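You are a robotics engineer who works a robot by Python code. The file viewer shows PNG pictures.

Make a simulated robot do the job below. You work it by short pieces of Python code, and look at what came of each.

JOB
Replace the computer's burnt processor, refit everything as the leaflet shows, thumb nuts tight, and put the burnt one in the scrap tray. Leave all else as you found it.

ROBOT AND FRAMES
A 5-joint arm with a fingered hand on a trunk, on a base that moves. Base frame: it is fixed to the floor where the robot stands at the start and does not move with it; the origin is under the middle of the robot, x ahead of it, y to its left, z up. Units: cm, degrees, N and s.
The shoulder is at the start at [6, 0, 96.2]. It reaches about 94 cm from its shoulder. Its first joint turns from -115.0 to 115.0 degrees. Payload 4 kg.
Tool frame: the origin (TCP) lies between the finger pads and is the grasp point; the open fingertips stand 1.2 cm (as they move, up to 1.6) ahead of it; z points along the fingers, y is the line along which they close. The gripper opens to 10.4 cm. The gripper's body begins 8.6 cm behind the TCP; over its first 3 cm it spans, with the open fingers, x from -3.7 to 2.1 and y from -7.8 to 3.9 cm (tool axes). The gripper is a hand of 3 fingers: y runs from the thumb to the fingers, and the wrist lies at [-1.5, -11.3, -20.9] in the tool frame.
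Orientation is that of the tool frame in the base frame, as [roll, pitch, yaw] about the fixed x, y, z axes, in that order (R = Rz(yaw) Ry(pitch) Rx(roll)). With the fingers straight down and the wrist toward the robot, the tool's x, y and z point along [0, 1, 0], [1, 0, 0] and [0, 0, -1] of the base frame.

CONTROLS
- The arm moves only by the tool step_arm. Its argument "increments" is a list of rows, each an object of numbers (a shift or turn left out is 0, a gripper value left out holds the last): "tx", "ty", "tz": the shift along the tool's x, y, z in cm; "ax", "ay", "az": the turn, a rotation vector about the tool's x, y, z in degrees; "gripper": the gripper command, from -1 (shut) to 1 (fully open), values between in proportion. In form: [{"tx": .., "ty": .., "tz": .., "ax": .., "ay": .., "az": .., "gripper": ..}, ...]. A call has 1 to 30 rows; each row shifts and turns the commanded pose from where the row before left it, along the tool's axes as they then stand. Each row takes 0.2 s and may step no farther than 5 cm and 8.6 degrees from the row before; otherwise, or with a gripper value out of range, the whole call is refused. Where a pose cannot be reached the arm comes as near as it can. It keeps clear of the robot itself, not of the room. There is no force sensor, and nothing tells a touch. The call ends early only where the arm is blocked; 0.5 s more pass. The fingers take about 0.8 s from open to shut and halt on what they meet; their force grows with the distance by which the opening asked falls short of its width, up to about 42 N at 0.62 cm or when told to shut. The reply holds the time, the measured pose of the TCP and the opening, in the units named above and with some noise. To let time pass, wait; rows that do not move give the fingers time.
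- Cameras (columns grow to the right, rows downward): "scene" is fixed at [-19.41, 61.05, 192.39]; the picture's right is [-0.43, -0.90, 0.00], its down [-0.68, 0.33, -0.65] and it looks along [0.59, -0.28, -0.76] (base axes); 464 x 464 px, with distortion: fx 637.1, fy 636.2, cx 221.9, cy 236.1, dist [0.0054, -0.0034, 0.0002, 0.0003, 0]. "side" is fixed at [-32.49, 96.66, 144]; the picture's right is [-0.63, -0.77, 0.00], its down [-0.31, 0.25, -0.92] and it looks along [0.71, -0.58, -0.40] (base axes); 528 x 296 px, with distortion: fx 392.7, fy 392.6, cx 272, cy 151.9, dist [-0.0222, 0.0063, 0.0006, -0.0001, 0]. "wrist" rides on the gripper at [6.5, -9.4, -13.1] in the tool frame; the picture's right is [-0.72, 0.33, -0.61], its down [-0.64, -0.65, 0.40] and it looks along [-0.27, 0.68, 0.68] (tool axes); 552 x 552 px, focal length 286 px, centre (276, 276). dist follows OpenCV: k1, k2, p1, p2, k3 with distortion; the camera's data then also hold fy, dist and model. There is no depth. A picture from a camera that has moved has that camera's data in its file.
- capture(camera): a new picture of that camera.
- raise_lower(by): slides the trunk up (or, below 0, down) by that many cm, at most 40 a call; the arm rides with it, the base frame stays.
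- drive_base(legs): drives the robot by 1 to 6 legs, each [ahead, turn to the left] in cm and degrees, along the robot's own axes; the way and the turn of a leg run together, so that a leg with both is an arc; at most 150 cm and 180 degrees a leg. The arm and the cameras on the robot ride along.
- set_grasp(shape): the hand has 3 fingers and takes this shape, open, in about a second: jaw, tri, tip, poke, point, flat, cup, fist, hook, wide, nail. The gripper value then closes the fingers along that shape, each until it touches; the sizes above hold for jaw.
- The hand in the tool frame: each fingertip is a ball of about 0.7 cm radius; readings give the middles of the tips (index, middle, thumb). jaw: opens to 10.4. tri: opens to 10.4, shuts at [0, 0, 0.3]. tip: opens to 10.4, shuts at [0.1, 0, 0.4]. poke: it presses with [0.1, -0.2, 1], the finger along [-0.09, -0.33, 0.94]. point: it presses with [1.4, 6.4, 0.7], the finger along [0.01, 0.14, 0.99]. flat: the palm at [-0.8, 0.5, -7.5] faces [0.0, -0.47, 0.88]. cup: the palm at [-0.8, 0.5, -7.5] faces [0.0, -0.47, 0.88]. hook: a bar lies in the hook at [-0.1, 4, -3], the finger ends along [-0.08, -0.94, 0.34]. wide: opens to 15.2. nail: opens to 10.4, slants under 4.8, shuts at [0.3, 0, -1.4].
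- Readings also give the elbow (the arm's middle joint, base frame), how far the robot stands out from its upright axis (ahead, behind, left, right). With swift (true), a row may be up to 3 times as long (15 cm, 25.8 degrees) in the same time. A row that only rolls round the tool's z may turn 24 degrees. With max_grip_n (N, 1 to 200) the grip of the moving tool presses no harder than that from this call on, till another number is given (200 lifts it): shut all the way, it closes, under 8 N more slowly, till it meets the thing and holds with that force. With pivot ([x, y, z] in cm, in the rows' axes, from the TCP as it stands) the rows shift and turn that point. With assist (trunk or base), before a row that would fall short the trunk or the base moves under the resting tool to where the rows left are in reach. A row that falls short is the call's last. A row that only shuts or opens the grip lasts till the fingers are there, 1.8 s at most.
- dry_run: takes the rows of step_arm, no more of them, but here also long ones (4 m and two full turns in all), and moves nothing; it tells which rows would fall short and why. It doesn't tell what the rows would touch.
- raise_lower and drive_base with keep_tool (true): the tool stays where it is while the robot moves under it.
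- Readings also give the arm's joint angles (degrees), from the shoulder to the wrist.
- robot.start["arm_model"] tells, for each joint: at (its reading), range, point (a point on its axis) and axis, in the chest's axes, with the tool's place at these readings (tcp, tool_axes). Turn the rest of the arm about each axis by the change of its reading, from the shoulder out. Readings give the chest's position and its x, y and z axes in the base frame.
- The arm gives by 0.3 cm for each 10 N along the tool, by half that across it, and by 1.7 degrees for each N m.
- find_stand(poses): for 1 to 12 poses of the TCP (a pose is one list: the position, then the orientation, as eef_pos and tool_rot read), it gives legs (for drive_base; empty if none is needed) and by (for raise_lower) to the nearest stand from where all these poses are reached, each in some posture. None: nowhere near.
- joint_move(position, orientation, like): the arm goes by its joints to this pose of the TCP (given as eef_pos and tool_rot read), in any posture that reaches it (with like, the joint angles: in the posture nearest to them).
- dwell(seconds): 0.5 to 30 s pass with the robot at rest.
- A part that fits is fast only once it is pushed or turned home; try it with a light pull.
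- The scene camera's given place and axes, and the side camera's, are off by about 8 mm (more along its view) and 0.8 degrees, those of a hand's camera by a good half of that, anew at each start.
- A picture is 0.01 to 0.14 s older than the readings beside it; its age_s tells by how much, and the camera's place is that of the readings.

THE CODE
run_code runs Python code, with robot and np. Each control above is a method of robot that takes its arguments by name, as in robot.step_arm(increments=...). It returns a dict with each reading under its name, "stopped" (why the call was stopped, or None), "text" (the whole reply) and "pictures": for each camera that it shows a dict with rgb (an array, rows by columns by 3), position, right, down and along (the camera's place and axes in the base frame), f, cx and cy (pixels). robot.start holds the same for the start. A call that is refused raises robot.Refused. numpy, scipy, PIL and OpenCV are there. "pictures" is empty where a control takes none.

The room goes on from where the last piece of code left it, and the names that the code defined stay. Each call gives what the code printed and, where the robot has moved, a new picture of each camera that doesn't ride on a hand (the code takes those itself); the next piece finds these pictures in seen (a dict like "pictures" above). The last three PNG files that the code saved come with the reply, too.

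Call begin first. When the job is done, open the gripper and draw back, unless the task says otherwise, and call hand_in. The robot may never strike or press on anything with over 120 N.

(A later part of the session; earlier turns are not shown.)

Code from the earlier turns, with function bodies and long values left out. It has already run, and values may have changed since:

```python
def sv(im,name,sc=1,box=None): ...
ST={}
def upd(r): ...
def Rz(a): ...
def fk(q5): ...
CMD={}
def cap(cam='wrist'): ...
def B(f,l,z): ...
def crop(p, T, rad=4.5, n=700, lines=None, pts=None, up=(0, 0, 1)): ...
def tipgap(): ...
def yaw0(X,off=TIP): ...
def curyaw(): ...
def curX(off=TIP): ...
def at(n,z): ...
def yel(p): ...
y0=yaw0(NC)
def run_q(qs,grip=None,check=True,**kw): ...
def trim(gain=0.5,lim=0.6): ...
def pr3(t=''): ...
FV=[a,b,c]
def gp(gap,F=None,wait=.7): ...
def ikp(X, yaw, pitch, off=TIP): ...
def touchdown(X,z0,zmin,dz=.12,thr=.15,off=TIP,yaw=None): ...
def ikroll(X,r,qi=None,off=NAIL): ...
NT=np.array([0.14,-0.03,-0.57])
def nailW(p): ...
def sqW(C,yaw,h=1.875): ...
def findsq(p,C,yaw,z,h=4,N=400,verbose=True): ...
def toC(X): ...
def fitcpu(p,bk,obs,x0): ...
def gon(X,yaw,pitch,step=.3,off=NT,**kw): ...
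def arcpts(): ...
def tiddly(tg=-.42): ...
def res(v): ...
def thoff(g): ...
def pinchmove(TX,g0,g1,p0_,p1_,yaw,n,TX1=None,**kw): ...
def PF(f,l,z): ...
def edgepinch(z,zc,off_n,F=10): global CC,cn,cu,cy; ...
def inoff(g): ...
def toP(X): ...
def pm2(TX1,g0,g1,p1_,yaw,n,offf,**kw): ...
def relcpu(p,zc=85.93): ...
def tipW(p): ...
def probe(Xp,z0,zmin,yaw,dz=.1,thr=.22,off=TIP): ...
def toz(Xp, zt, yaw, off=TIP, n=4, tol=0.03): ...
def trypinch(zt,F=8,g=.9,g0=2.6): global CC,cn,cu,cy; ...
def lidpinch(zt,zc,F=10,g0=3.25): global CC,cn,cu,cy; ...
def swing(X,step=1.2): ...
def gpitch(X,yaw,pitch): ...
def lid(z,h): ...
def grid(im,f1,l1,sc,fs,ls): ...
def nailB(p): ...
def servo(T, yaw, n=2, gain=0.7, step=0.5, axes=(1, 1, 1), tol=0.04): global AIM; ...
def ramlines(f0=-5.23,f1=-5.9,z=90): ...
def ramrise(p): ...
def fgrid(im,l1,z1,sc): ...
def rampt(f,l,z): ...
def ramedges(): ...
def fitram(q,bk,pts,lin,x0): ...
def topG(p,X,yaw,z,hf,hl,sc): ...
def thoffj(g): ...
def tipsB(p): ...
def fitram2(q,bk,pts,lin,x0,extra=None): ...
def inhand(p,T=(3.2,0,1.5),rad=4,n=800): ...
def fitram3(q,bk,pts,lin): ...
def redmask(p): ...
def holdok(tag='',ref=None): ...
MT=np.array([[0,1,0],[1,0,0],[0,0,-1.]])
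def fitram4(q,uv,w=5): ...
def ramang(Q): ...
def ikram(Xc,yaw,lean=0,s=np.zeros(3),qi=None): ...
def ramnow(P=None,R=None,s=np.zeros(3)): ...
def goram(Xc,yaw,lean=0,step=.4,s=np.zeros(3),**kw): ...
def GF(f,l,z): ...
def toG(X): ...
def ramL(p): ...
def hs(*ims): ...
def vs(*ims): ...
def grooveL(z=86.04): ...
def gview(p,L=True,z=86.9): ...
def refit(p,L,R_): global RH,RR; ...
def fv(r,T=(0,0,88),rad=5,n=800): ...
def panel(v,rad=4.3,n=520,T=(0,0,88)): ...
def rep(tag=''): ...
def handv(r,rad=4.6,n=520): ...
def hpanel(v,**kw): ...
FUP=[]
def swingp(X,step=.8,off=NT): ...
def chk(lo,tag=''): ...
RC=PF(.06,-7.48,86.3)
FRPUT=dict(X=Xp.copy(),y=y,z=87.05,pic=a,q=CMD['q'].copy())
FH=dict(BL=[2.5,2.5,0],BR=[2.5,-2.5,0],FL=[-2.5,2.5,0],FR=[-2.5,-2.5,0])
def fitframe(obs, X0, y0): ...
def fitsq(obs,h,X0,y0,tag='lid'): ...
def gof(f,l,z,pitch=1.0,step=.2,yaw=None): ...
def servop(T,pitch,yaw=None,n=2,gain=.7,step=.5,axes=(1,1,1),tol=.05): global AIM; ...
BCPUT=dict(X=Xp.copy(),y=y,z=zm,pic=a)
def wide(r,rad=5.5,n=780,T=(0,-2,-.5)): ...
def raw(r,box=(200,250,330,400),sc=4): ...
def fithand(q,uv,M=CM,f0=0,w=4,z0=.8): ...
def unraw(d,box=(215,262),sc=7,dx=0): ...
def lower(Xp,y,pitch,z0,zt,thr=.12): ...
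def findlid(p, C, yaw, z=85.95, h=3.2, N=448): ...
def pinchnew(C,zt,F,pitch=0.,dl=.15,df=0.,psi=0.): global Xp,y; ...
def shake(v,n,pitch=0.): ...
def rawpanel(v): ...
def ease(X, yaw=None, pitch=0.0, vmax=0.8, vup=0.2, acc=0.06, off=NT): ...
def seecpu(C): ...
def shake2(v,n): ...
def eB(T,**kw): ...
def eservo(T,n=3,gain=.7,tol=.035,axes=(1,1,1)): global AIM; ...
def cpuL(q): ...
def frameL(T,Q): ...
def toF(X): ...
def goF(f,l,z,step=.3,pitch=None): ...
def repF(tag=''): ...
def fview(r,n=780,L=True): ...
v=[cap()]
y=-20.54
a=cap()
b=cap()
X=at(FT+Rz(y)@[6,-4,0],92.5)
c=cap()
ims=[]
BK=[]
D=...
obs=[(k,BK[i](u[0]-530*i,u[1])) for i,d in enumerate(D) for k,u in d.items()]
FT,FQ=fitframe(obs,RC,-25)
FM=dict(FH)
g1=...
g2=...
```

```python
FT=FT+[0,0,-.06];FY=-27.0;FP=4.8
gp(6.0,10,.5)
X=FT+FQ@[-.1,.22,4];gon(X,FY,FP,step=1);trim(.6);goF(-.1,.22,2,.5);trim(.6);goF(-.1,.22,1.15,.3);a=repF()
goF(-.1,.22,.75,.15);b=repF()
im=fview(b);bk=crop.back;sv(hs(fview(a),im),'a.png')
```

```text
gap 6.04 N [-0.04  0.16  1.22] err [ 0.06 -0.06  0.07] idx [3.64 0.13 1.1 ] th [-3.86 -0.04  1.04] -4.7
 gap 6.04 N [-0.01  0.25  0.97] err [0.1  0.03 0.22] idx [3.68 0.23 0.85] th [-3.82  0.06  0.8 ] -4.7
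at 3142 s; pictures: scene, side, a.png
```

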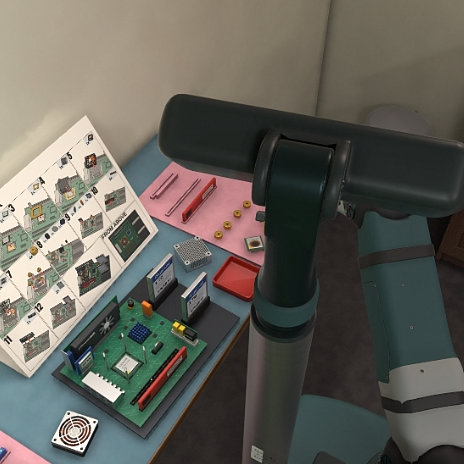

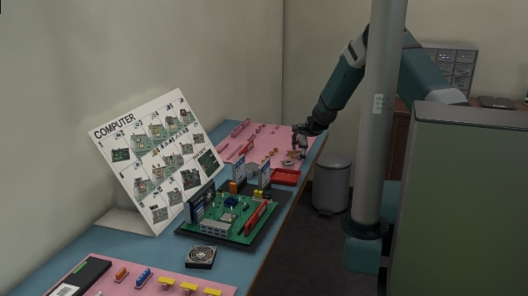

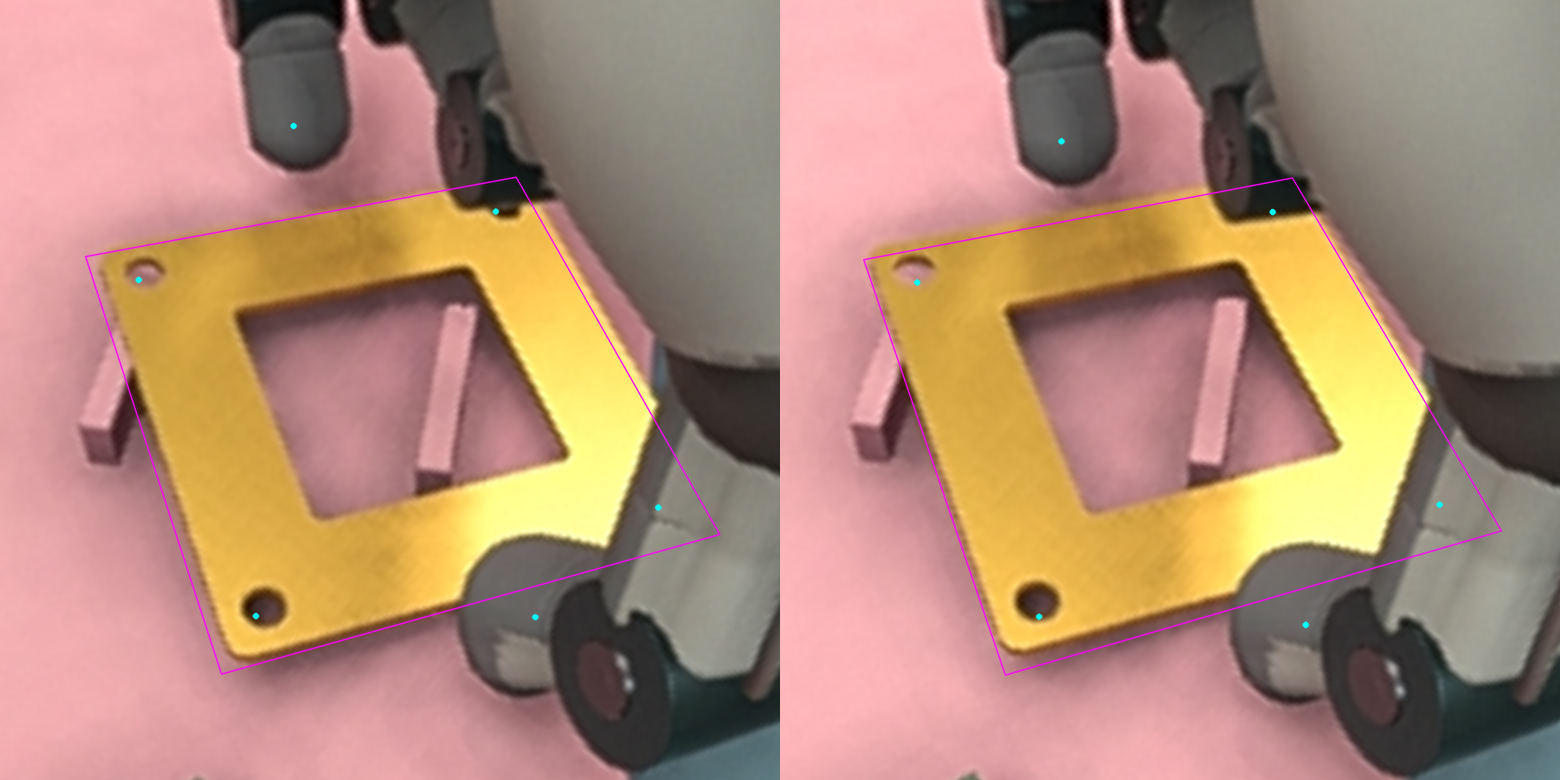

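```python
def relfit(r,bk,d,dx=0):
    t,Q=fithand(r,{k:np.array(bk(u[0]-dx,u[1])[1:]) for k,u in d.items()},FM,w=.01,z0=0)
    print('tips in frame axes',[Q.T@(x-t) for x in r['tips'][::2]],'N',Q.T@(NT-t));return t,Q
t_,Q_=relfit(b,bk,dict(BL=(914,269),FL=(1037,601),iBL=(1004,304),iBR=(1243,261),iFL=(1091,514),iFR=(1342,447)),780)
```

```text
fwd,left,up [ 0.03 -0.18 -0.2 ] back-up/left-up/yaw [-1.21 -3.33 -0.71] rms 0.41
tips in frame axes [array([3.6 , 0.25, 0.72]), array([-3.9 ,  0.06,  0.55])] N [-0.08  0.27  0.78]
at 3142 s; pictures: none, as the robot has not moved
```

```python
FP=3.6
goF(-.12,.2,.42,.12);v=[repF('pre')]
gp(5.5,12,.5);v.append(repF('5.5'))
sv(hs(*[fview(r,780,False) for r in v]),'a.png')
```

```text
pre gap 5.97 N [-0.02  0.27  0.66] err [0.09 0.07 0.24] idx [3.65 0.22 0.44] th [-3.83  0.1   0.78] -4.7
5.5 gap 5.54 N [-0.16  0.2   0.42] err [-0.04  0.    0.  ] idx [3.12 0.09 0.58] th [-3.4  -0.08  0.79] -5.79
at 3145 s; pictures: scene, side, a.png
```

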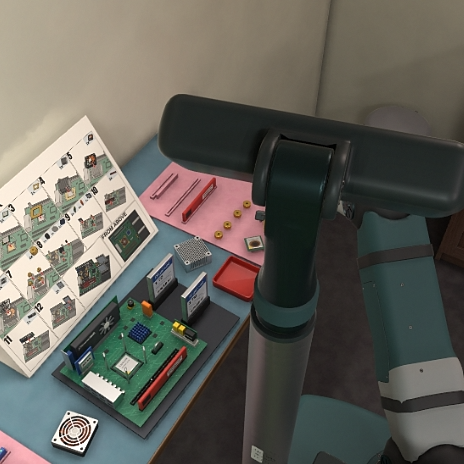

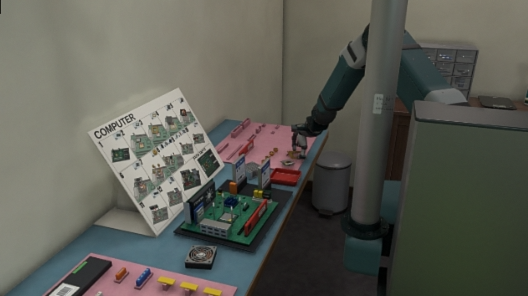

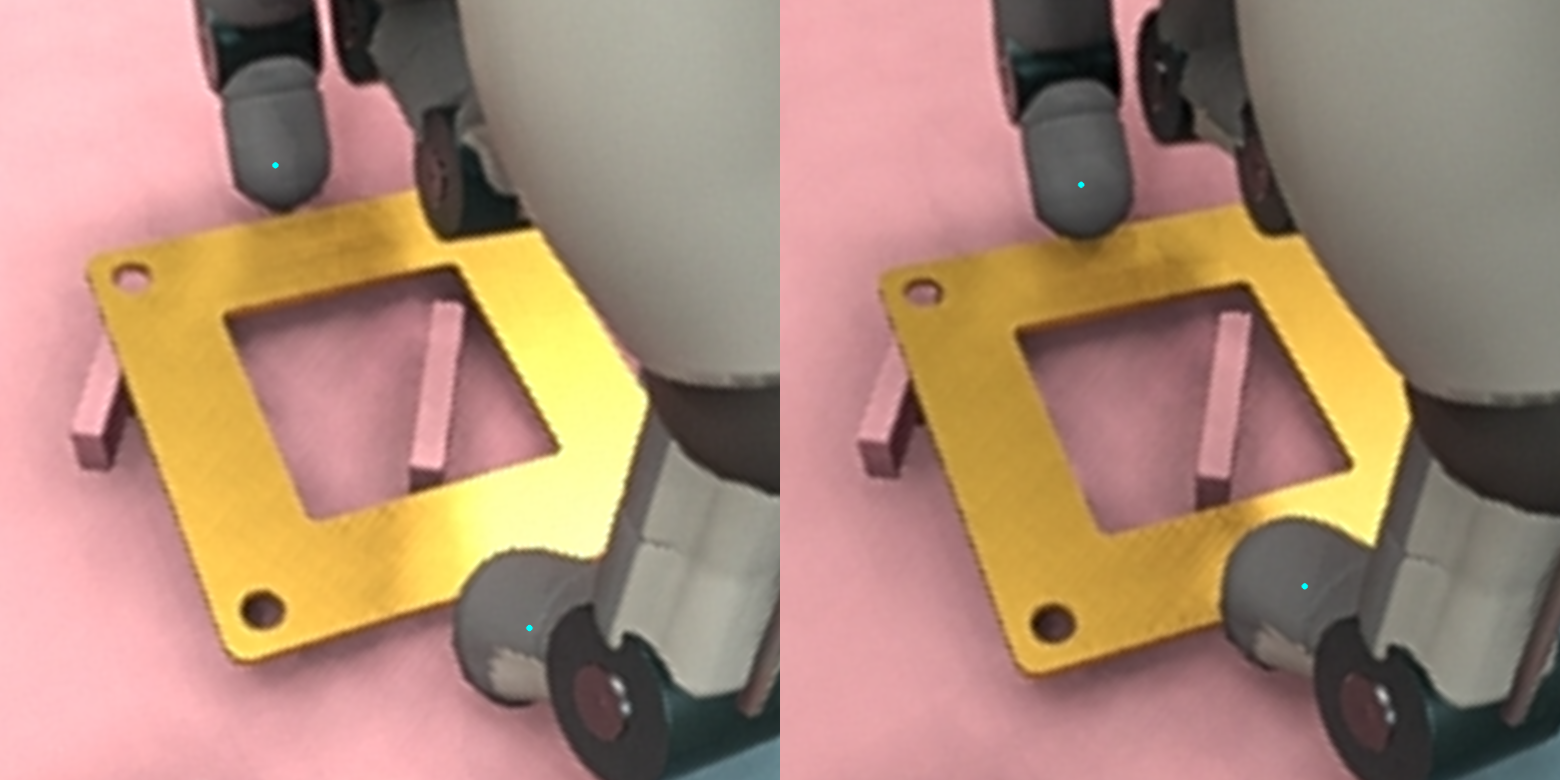

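```python
gp(4.4,15,.5);v=[repF('firm')];assert ST['finger_gap']>5.2
ease(curX(NT)+[0,0,.5],FY,FP);v.append(repF('up'));assert ST['finger_gap']>5.2
ease(curX(NT)+[0,0,.8],FY,FP);upd(robot.dwell(seconds=1));p=repF('up');v.append(p)
sv(hs(*[raw(r,(170,230,350,420),3) for r in v]),'a.png');sv(raw(p,(170,230,350,420),5),'b.png')
```

```text
firm gap 5.5 N [-0.16  0.14  0.4 ] err [-0.04 -0.06 -0.02] idx [3.13 0.03 0.55] th [-3.4  -0.14  0.76] -5.95
up gap 5.5 N [0.02 0.31 0.95] err [0.1  0.06 0.03] idx [3.31 0.2  1.1 ] th [-3.22  0.03  1.32] -5.95
up gap 5.5 N [-0.02  0.31  1.68] err [-0.   -0.02 -0.03] idx [3.26 0.2  1.84] th [-3.26  0.03  2.05] -5.95
at 3150 s; pictures: scene, side, a.png, b.png
```

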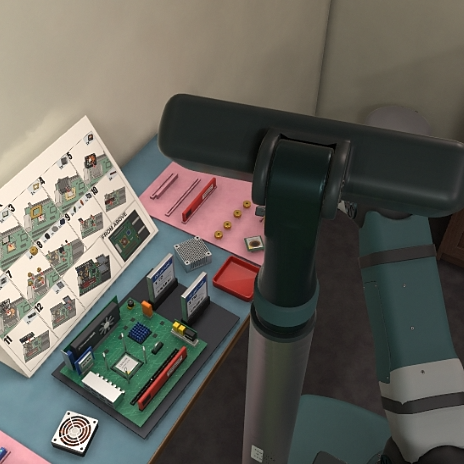

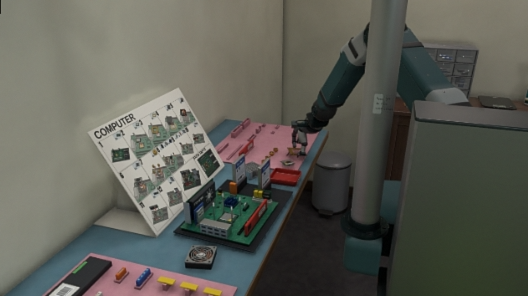

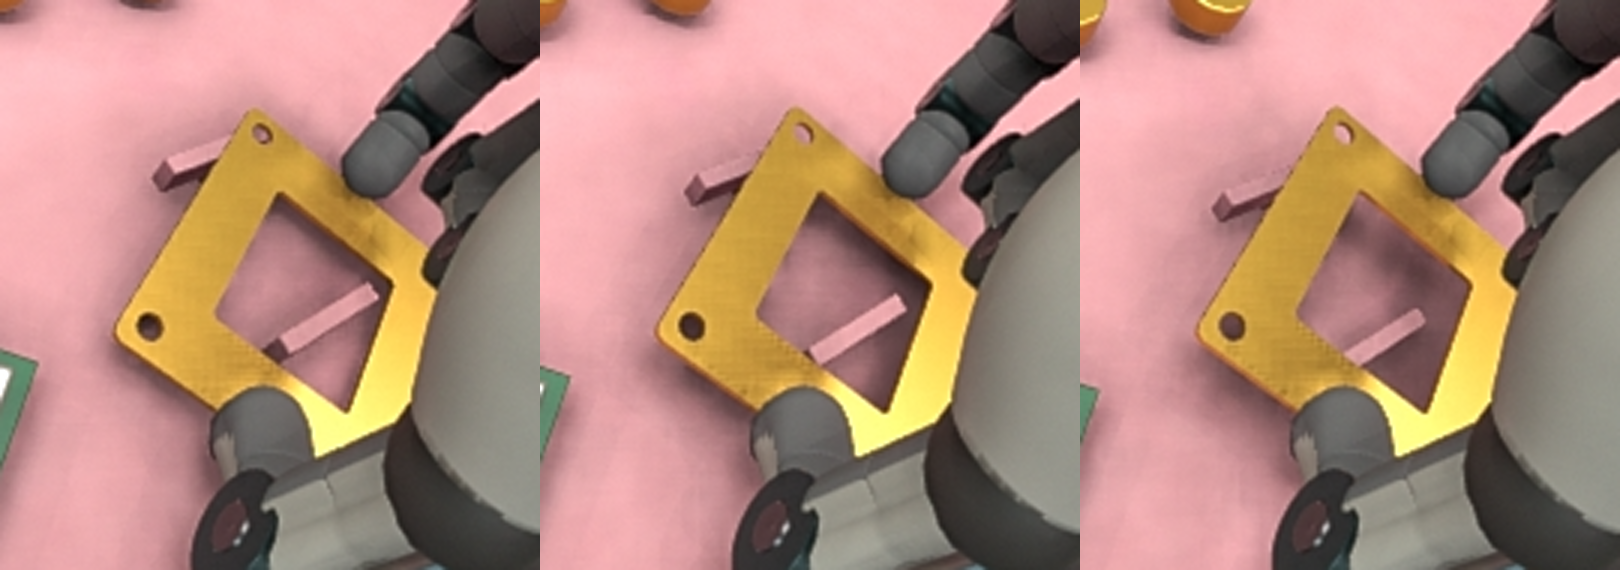

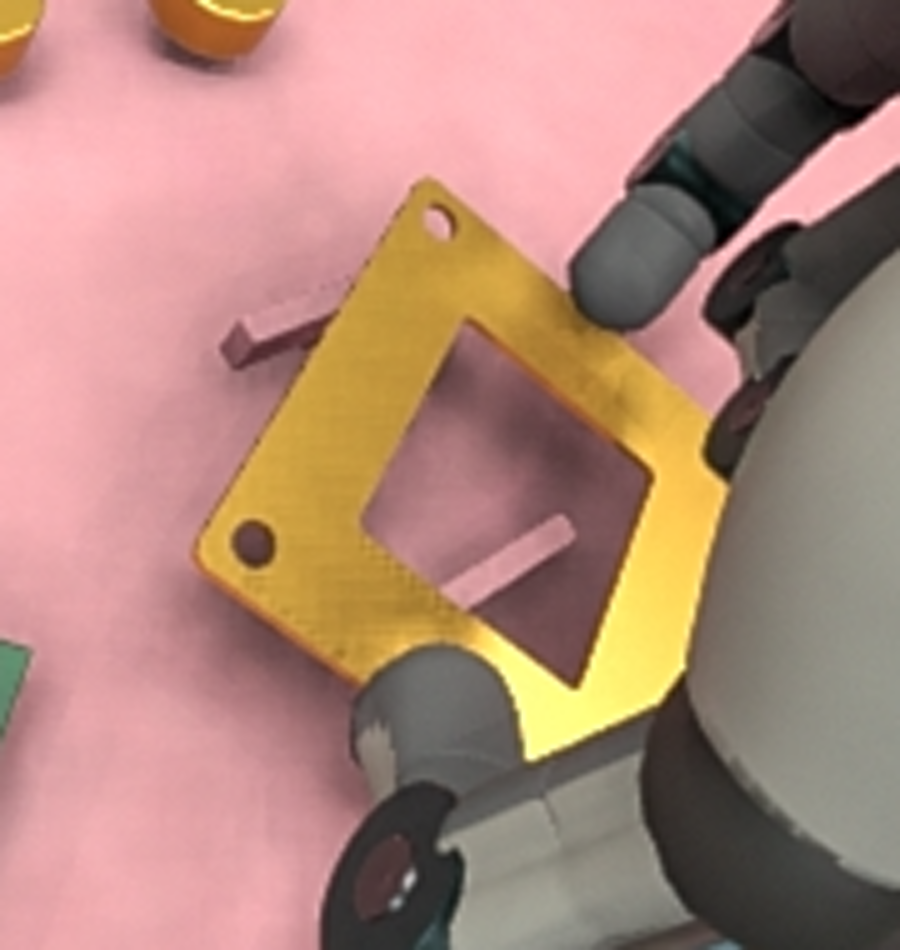

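```python
t_,Q_=fithand(p,unraw(dict(BL=(439,222),FL=(254,543),iBL=(466,316),iBR=(655,475),iFL=(361,527),iFR=(577,688)),(170,230),5),FM,w=.5)
print([Q_.T@(x-t_) for x in p['tips'][::2]])
X=at(curX(NT),88.4);ease(X,FY,FP);chk(5.2)
y0=yaw0(X,NT);run_q([ikp(X,FY+(y0-FY)*k/10,FP*(1-k/10),NT) for k in range(1,11)]);chk(5.2);upd(robot.dwell(seconds=2));v=[cap()];chk(5.2)
ease(at(curX(NT),89.5));chk(5.2)
ease(B(-2,-38,93));chk(5.2)
ease(B(-2,-28,96.5));chk(5.2)
ease(B(-2,-26,98.7));chk(5.2);v.append(cap())
ease(B(-1.5,-12,98.7));chk(5.2)
ease(B(-1.2,0,98.5));chk(5.2)
ease(B(-.1,.2,95));chk(5.2);p=cap();print(nailB(p),p['tool'][0]-CMD['p'],curyaw());v.append(p)
sv(hs(*[raw(r,(170,230,350,420),3) for r in v]),'a.png');sv(raw(p,(170,230,350,420),5),'b.png')
```

```text
fwd,left,up [ 0.02 -0.19  0.17] back-up/left-up/yaw [-0.39 -1.28 -0.27] rms 0.41
[array([3.23, 0.22, 0.65]), array([-3.3 ,  0.05,  0.71])]
 5.5 5.13 [ -3.65 -46.5   88.4 ]
 4.41 4.52 [ -3.65 -46.5   88.4 ]
Traceback (most recent call last):
  File "code285", line 4, in <module>
    y0=yaw0(X,NT);run_q([ikp(X,FY+(y0-FY)*k/10,FP*(1-k/10),NT) for k in range(1,11)]);chk(5.2);upd(robot.dwell(seconds=2));v=[cap()];chk(5.2)
                                                                                      ~~~^^^^^
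  File "code237", line 8, in chk
    if ST['finger_gap']<lo: raise RuntimeError('slipped')
                            ^^^^^^^^^^^^^^^^^^^^^^^^^^^^^
RuntimeError: slipped
at 3154 s; pictures: scene, side
```

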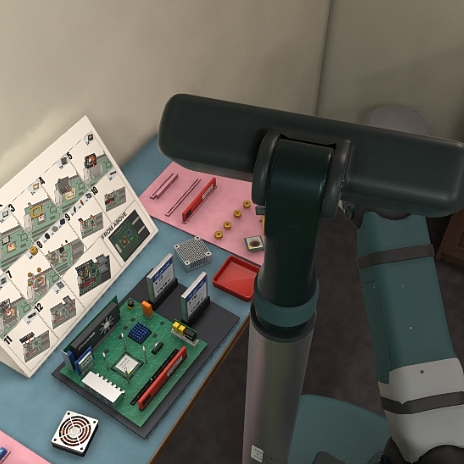

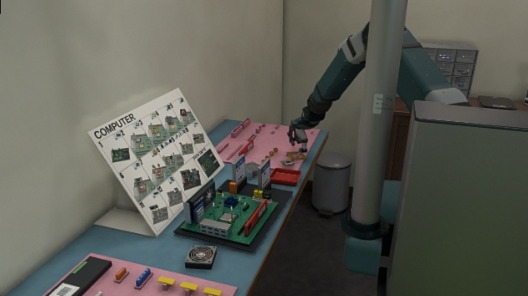

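```python
def seeframe(C):
    global BK,FV
    y=-20
    X=at(C+Rz(y)@[1.5,-5,0],93);swingp(at(curX(NT),max(90,curX(NT)[2])),1);swingp(X,1.2);a=cap()
    X=at(C+Rz(y)@[-2,-2.5,0],92);swingp(X,1);b=cap()
    ims=[];BK=[];FV=[a,b]
    for r in FV:
        ims.append(crop(r,at(C,86.2),5.5,800));BK.append(crop.back)
    sv(hs(*ims),'a.png')
seeframe(FT)
```

```text
at 3157 s; pictures: scene, side, a.png
```

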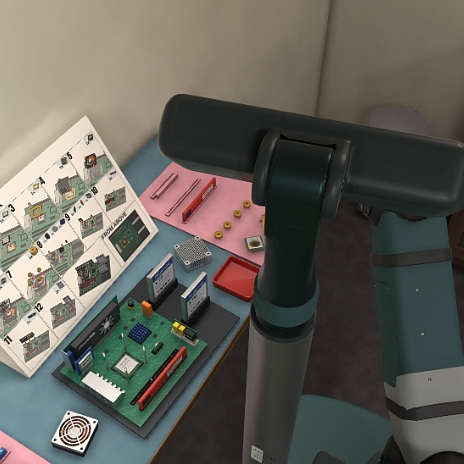

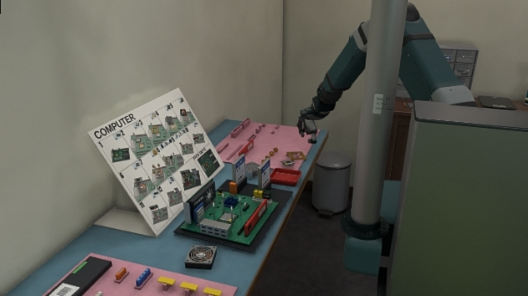

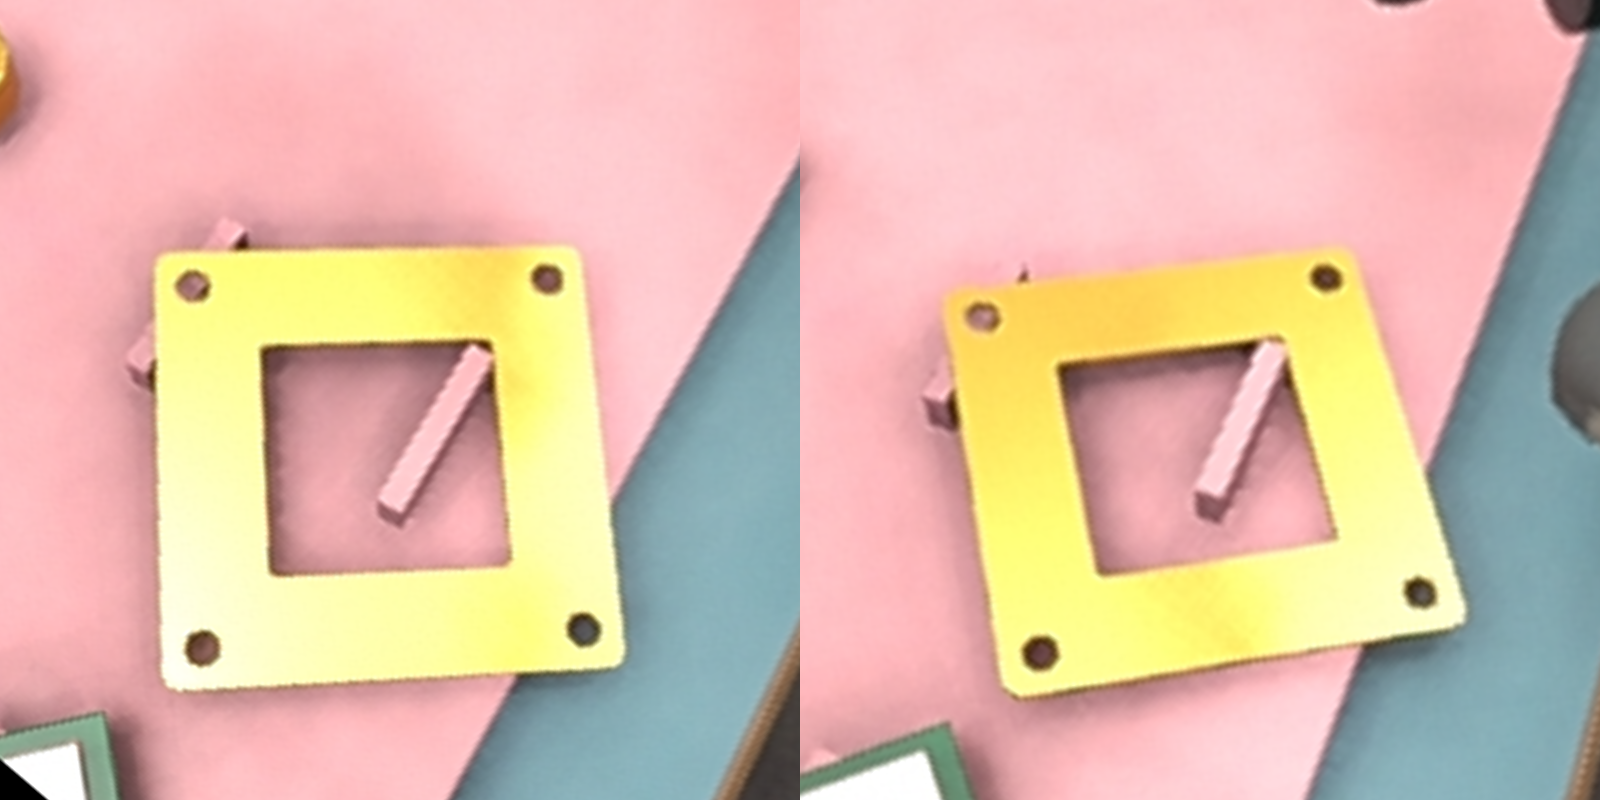

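```python
def refitframe(D,y0=-25):
    global FT,FQ
    obs=[(k,BK[i](u[0]-800*i,u[1])) for i,d in enumerate(D) for k,u in d.items()]
    FT,FQ=fitframe(obs,RC,y0)
    print('edge mids above mat',[round((FT+FQ@s)[2]-85.5,2) for s in([3.05,0,0],[-3.05,0,0],[0,3.05,0],[0,-3.05,0])],'to RC',Rz(15)@(RC-FT))
    return ramang(FQ)
ang=refitframe([dict(BL=(192,285),BR=(547,279),FL=(203,648),FR=(583,629)),dict(BL=(982,316),BR=(1326,277),FL=(1040,652),FR=(1420,592))]);print(ang,np.degrees(np.arctan2(FQ[1,0],FQ[0,0])))
FY=np.degrees(np.arctan2(FQ[1,0],FQ[0,0]));FP=np.degrees(np.arcsin(FQ[2,0]))
print(ramang(fk(ikp(FT,FY,FP,NT))[1]@MT),toF(BCPUT['X']))
gp(6.0,12,.5)
gon(FT+FQ@[-.1,.22,4],FY,FP,step=1);trim(.6);goF(-.1,.22,2,.5);trim(.6);goF(-.1,.22,1.05,.25);b=repF()
im=fview(b,900);bk=crop.back;sv(im,'a.png')
```

```text
frame [59.93  8.84 86.25] back-up/left-up/yaw [  4.16   6.23 -22.86] rms 0.17
edge mids above mat [np.float64(0.97), np.float64(0.53), np.float64(1.08), np.float64(0.42)] to RC [1.59 0.61 0.05]
[ -4.13   6.23 -22.86] -23.314945023454683
[ -4.13   6.31 -22.86] [-5.16  5.51 -0.18]
 gap 5.99 N [-0.09  0.21  0.98] err [ 0.01 -0.01 -0.07] idx [3.61 0.04 0.97] th [-3.84  0.12  0.97] -4.7
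at 3163 s; pictures: scene, side, a.png
```

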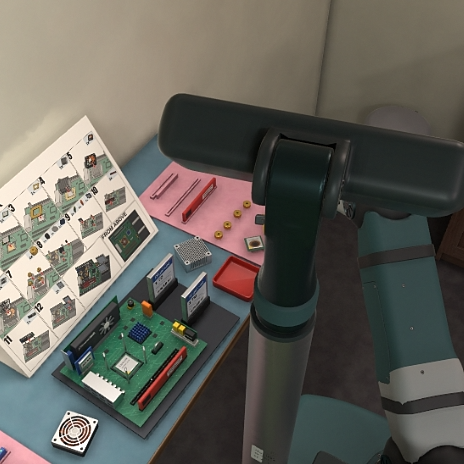

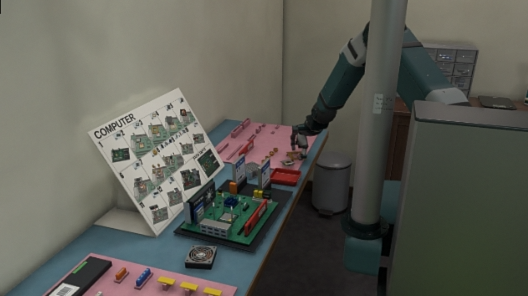

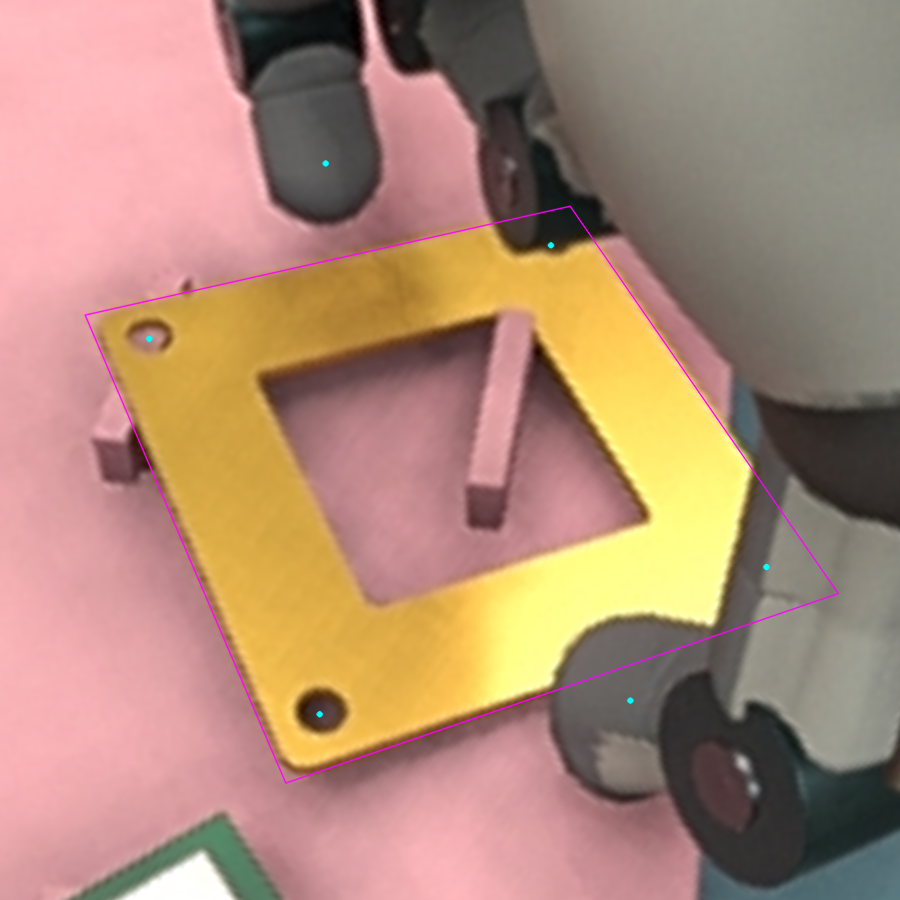

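```python
FP1=FP+1.3
goF(-.03,.22,.5,.15,pitch=FP1);v=[repF('touch')]
goF(-.05,.22,.12,.12,pitch=FP1);v.append(repF('pre'))
gp(5.5,15,.5);v.append(repF('5.5'));print(ST['fingertips'])
if ST['fingertips'][1][2]<-5.1: gp(4.4,15,.5);v.append(repF('4.4'));print(ST['fingertips'])
sv(hs(*[fview(r,520,False) for r in v[-3:]]),'a.png')
```

```text
touch gap 5.98 N [-0.06  0.31  0.63] err [-0.04  0.1   0.13] idx [3.64 0.15 0.69] th [-3.81  0.21  0.56] -4.7
pre gap 5.98 N [-0.09  0.22  0.64] err [-0.04 -0.    0.52] idx [3.61 0.04 0.69] th [-3.94  0.26  0.57] -4.7
5.5 gap 5.75 N [-0.03  0.25  0.49] err [0.02 0.03 0.37] idx [3.06 0.16 0.49] th [-3.41  0.07  0.61] -5.76
[[0.04, 3.06, -0.51], [-0.82, -0.22, -5.76], [-0.03, -3.41, -0.76]]
4.4 gap 5.74 N [-0.05  0.24  0.47] err [-0.    0.02  0.35] idx [3.04 0.15 0.48] th [-3.43  0.06  0.6 ] -5.76
[[0.04, 3.06, -0.51], [-0.82, -0.22, -5.76], [-0.03, -3.41, -0.76]]
at 3168 s; pictures: scene, side, a.png
```

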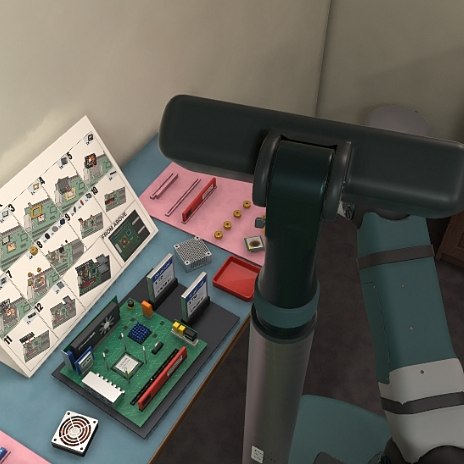

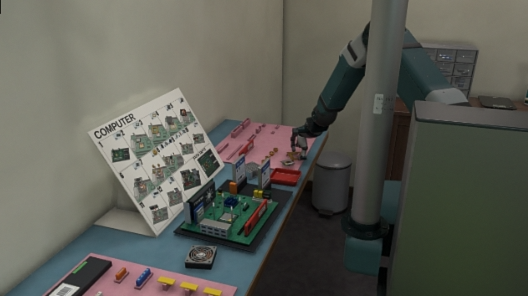

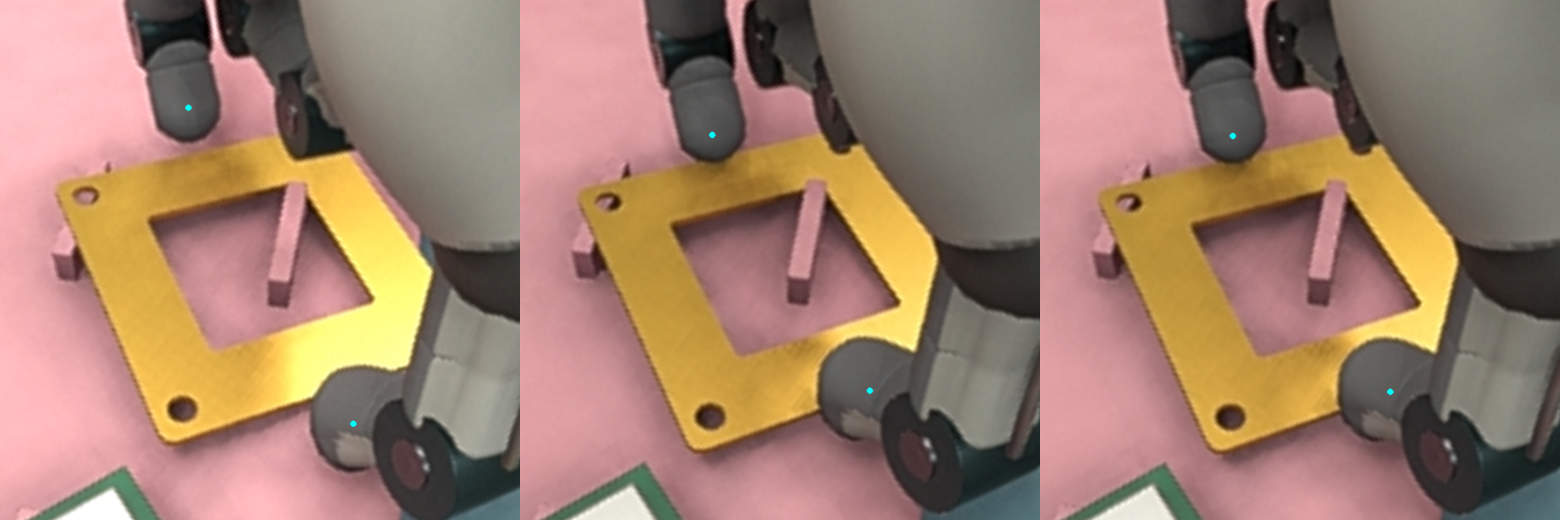

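```python
v=[]
for z in(.4,.6,.8):
    goF(.08,.22,z,.1,pitch=FP1);print(z,ST['finger_gap'],ST['fingertips'])
chk(5.2);y=yaw0(at(RC,87.2),NT);Xp=RC+Rz(y)@[0.1,.25,0]
X0=curX(NT);X1=at(X0,87.65);X2=at(Xp,87.6);qs=[]
for k in range(1,5): qs.append(ikp(X0+(X1-X0)*k/4,FY+(y-FY)*k/10,FP1+(.5-FP1)*k/10,NT))
for k in range(1,7): qs.append(ikp(X1+(X2-X1)*k/6,FY+(y-FY)*(k+4)/10,FP1+(.5-FP1)*(k+4)/10,NT))
run_q(qs);pr3('hop');p=cap();print(p['tool'][0]-CMD['p'])
sv(hs(raw(p,(170,230,350,420),4),topG(p,RC,y,86.2,4,4,95)),'a.png')
```

```text
0.4 5.75 [[0.04, 3.06, -0.51], [-0.82, -0.22, -5.76], [0.04, -3.31, -0.81]]
0.6 5.67 [[-0.02, 3.08, -0.71], [-0.82, -0.22, -5.76], [-0.01, -3.28, -0.81]]
0.8 5.69 [[-0.02, 3.08, -0.71], [-0.82, -0.22, -5.76], [-0.01, -3.28, -0.81]]
 5.69 4.96 [ -3.87 -45.86  87.07]
hop 4.4 4.49 [[-0.01, 2.91, -1.37], [-0.86, -0.25, -4.72], [0.15, -2.98, -1.53]] 3173.3
[-0.07 -0.05 -0.01]
at 3173 s; pictures: scene, side, a.png
```

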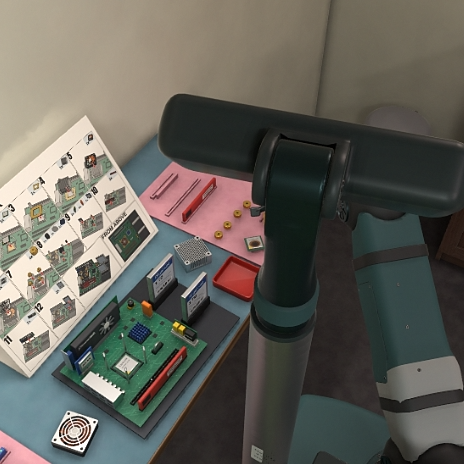

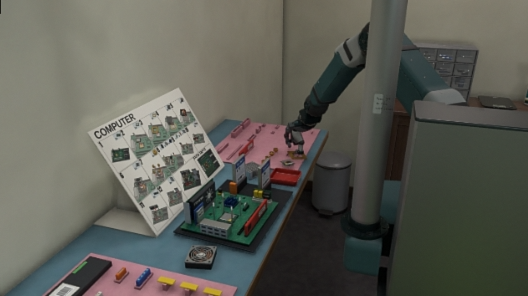

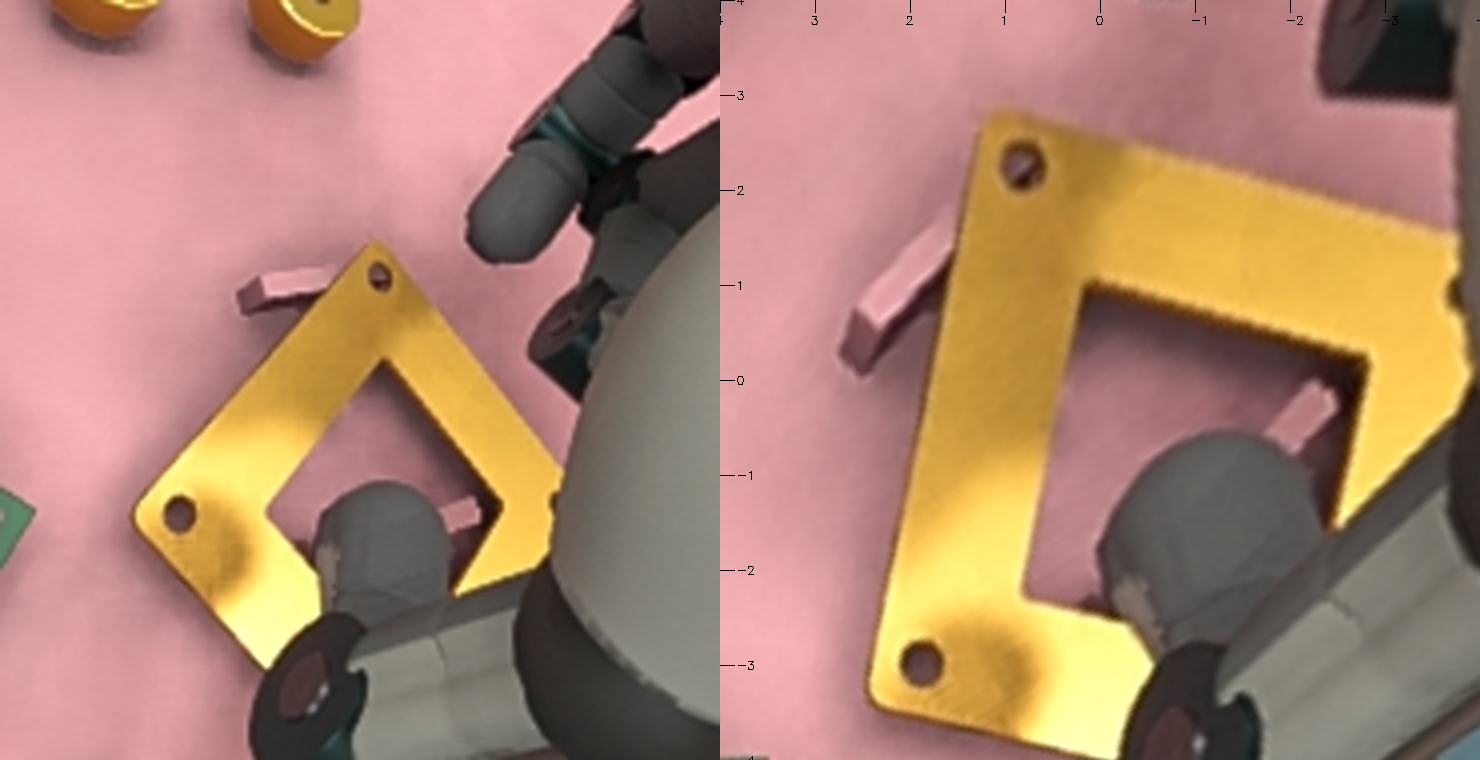

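```python
seeframe(FT)
```

```text
at 3177 s; pictures: scene, side, a.png
```

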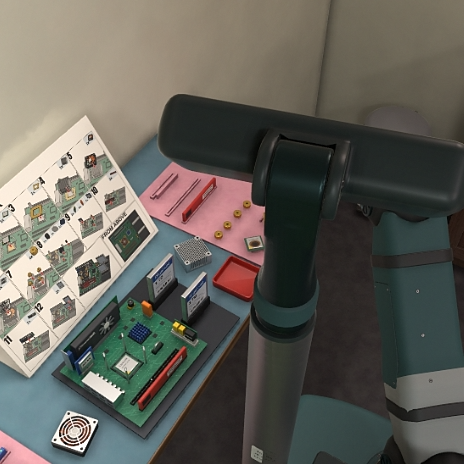

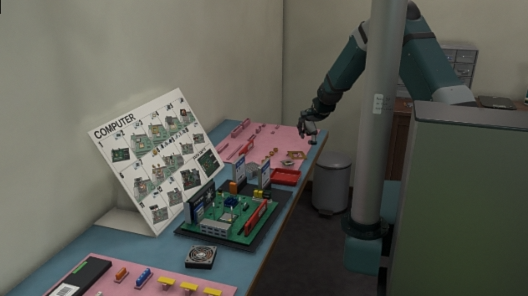

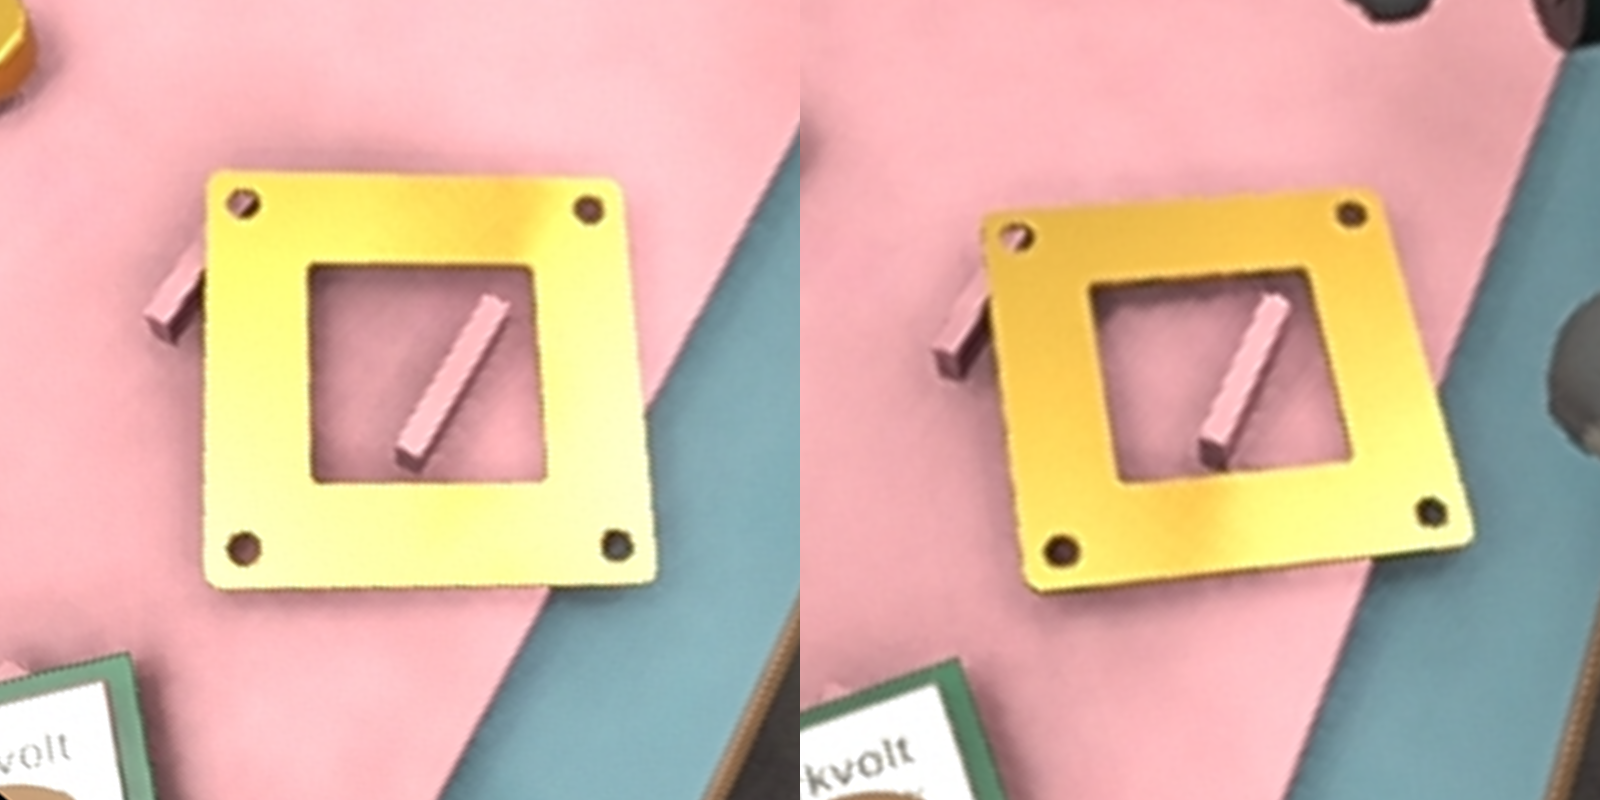

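```python
ang=refitframe([dict(BL=(242,202),BR=(589,209),FL=(243,548),FR=(617,545)),dict(BL=(1015,237),BR=(1351,214),FL=(1061,550),FR=(1431,511))])
FY=np.degrees(np.arctan2(FQ[1,0],FQ[0,0]));FP=np.degrees(np.arcsin(FQ[2,0]));FP1=FP+1.5
print(ramang(fk(ikp(FT,FY,FP,NT))[1]@MT),ang)
gp(6.0,15,.5)
gon(FT+FQ@[-.05,.22,4],FY,FP1,step=1);trim(.6);goF(-.05,.22,2,.5,pitch=FP1);trim(.6);goF(-.05,.22,1.05,.25,pitch=FP1);v=[repF()]
goF(-.03,.22,.55,.15,pitch=FP1);v.append(repF('touch'))
sv(hs(*[fview(r,780) for r in v]),'a.png')
```

```text
frame [60.16  8.35 86.26] back-up/left-up/yaw [  3.47   6.22 -25.2 ] rms 0.3
edge mids above mat [np.float64(0.94), np.float64(0.57), np.float64(1.09), np.float64(0.42)] to RC [1.25 1.02 0.04]
[ -3.45   7.73 -25.11] [ -3.45   6.22 -25.2 ]
 gap 5.95 N [-0.07  0.23  1.17] err [-0.02  0.01  0.12] idx [3.65 0.08 1.17] th [-3.86  0.11  1.16] -4.72
touch gap 5.94 N [0.07 0.23 0.7 ] err [0.1  0.01 0.15] idx [3.79 0.07 0.7 ] th [-3.72  0.11  0.7 ] -4.72
at 3183 s; pictures: scene, side, a.png
```

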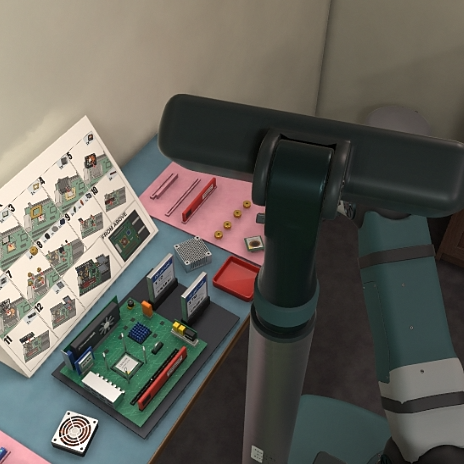

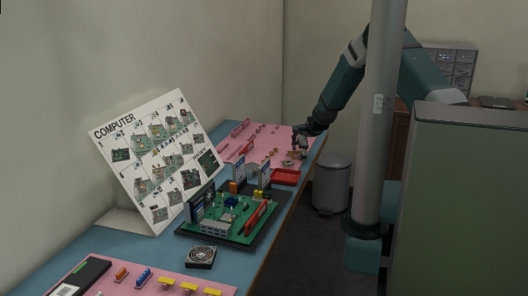

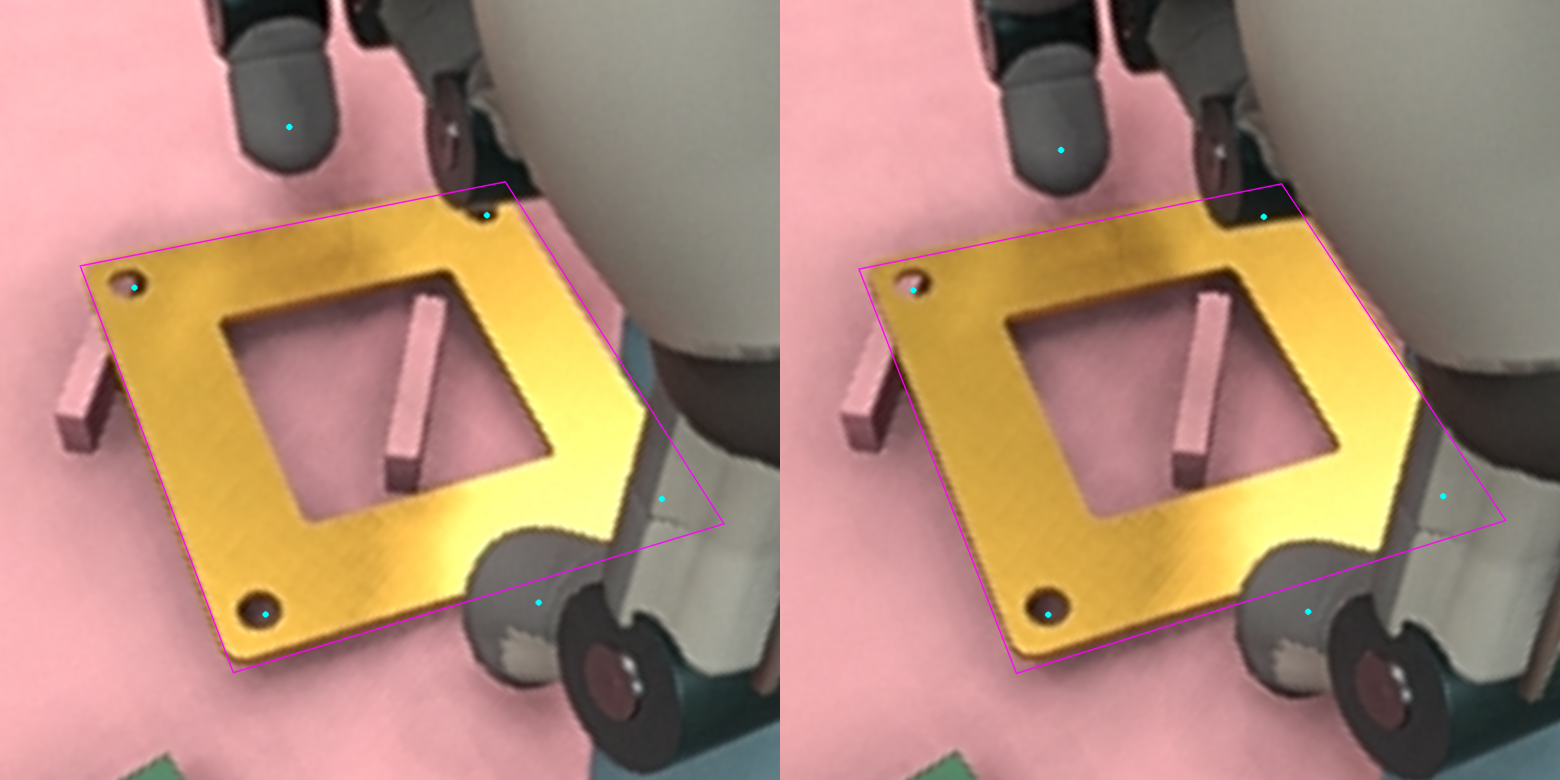

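```python
goF(-.05,.22,.12,.12,pitch=FP1);repF('pre')
gp(5.5,15,.5);repF('5.5');print(ST['fingertips'])
assert ST['fingertips'][1][2]<-5.1
gp(4.4,15,.5)
for z in(.45,.75):
    goF(-.02,.22,z,.1,pitch=FP1);print(z,ST['finger_gap'],tipgap(),ST['fingertips'])
chk(5.2);X0=curX(NT);X1=at(X0,87.75);y=yaw0(at(RC,87.2),NT);Xp=RC+Rz(FY)@[0.05,.25,0];X2=at(Xp,87.7)
run_q([ikp(X0+(X1-X0)*k/5,FY,FP1,NT) for k in range(1,6)]+[ikp(X1+(X2-X1)*t,FY,FP1,NT) for t in(.08,.25,.5,.75,.92,1)]);pr3('hop');p=cap();print(p['tool'][0]-CMD['p'])
sv(hs(raw(p,(170,230,350,420),4),topG(p,RC,y,86.2,4,4,95)),'a.png')
```

```text
pre gap 6.0 N [0.08 0.3  0.62] err [0.13 0.08 0.5 ] idx [3.8  0.15 0.6 ] th [-3.71  0.18  0.63] -4.72
5.5 gap 5.61 N [-0.05  0.31  0.36] err [-0.    0.09  0.24] idx [3.18 0.26 0.65] th [-3.28  0.14  0.67] -5.83
[[0.09, 3.21, -0.77], [-0.91, -0.21, -5.83], [-0.01, -3.25, -0.97]]
0.45 5.59 5.03 [[0.02, 3.18, -0.8], [-0.91, -0.21, -5.83], [-0.01, -3.25, -0.97]]
0.75 5.59 5.03 [[0.02, 3.18, -0.8], [-0.91, -0.21, -5.83], [-0.01, -3.25, -0.97]]
 5.59 5.03 [ -3.95 -46.33  87.02]
hop 5.59 5.03 [[0.02, 3.18, -0.8], [-0.91, -0.21, -5.83], [-0.01, -3.25, -0.97]] 3192.6
[-0.    0.06  0.02]
at 3193 s; pictures: scene, side, a.png
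```

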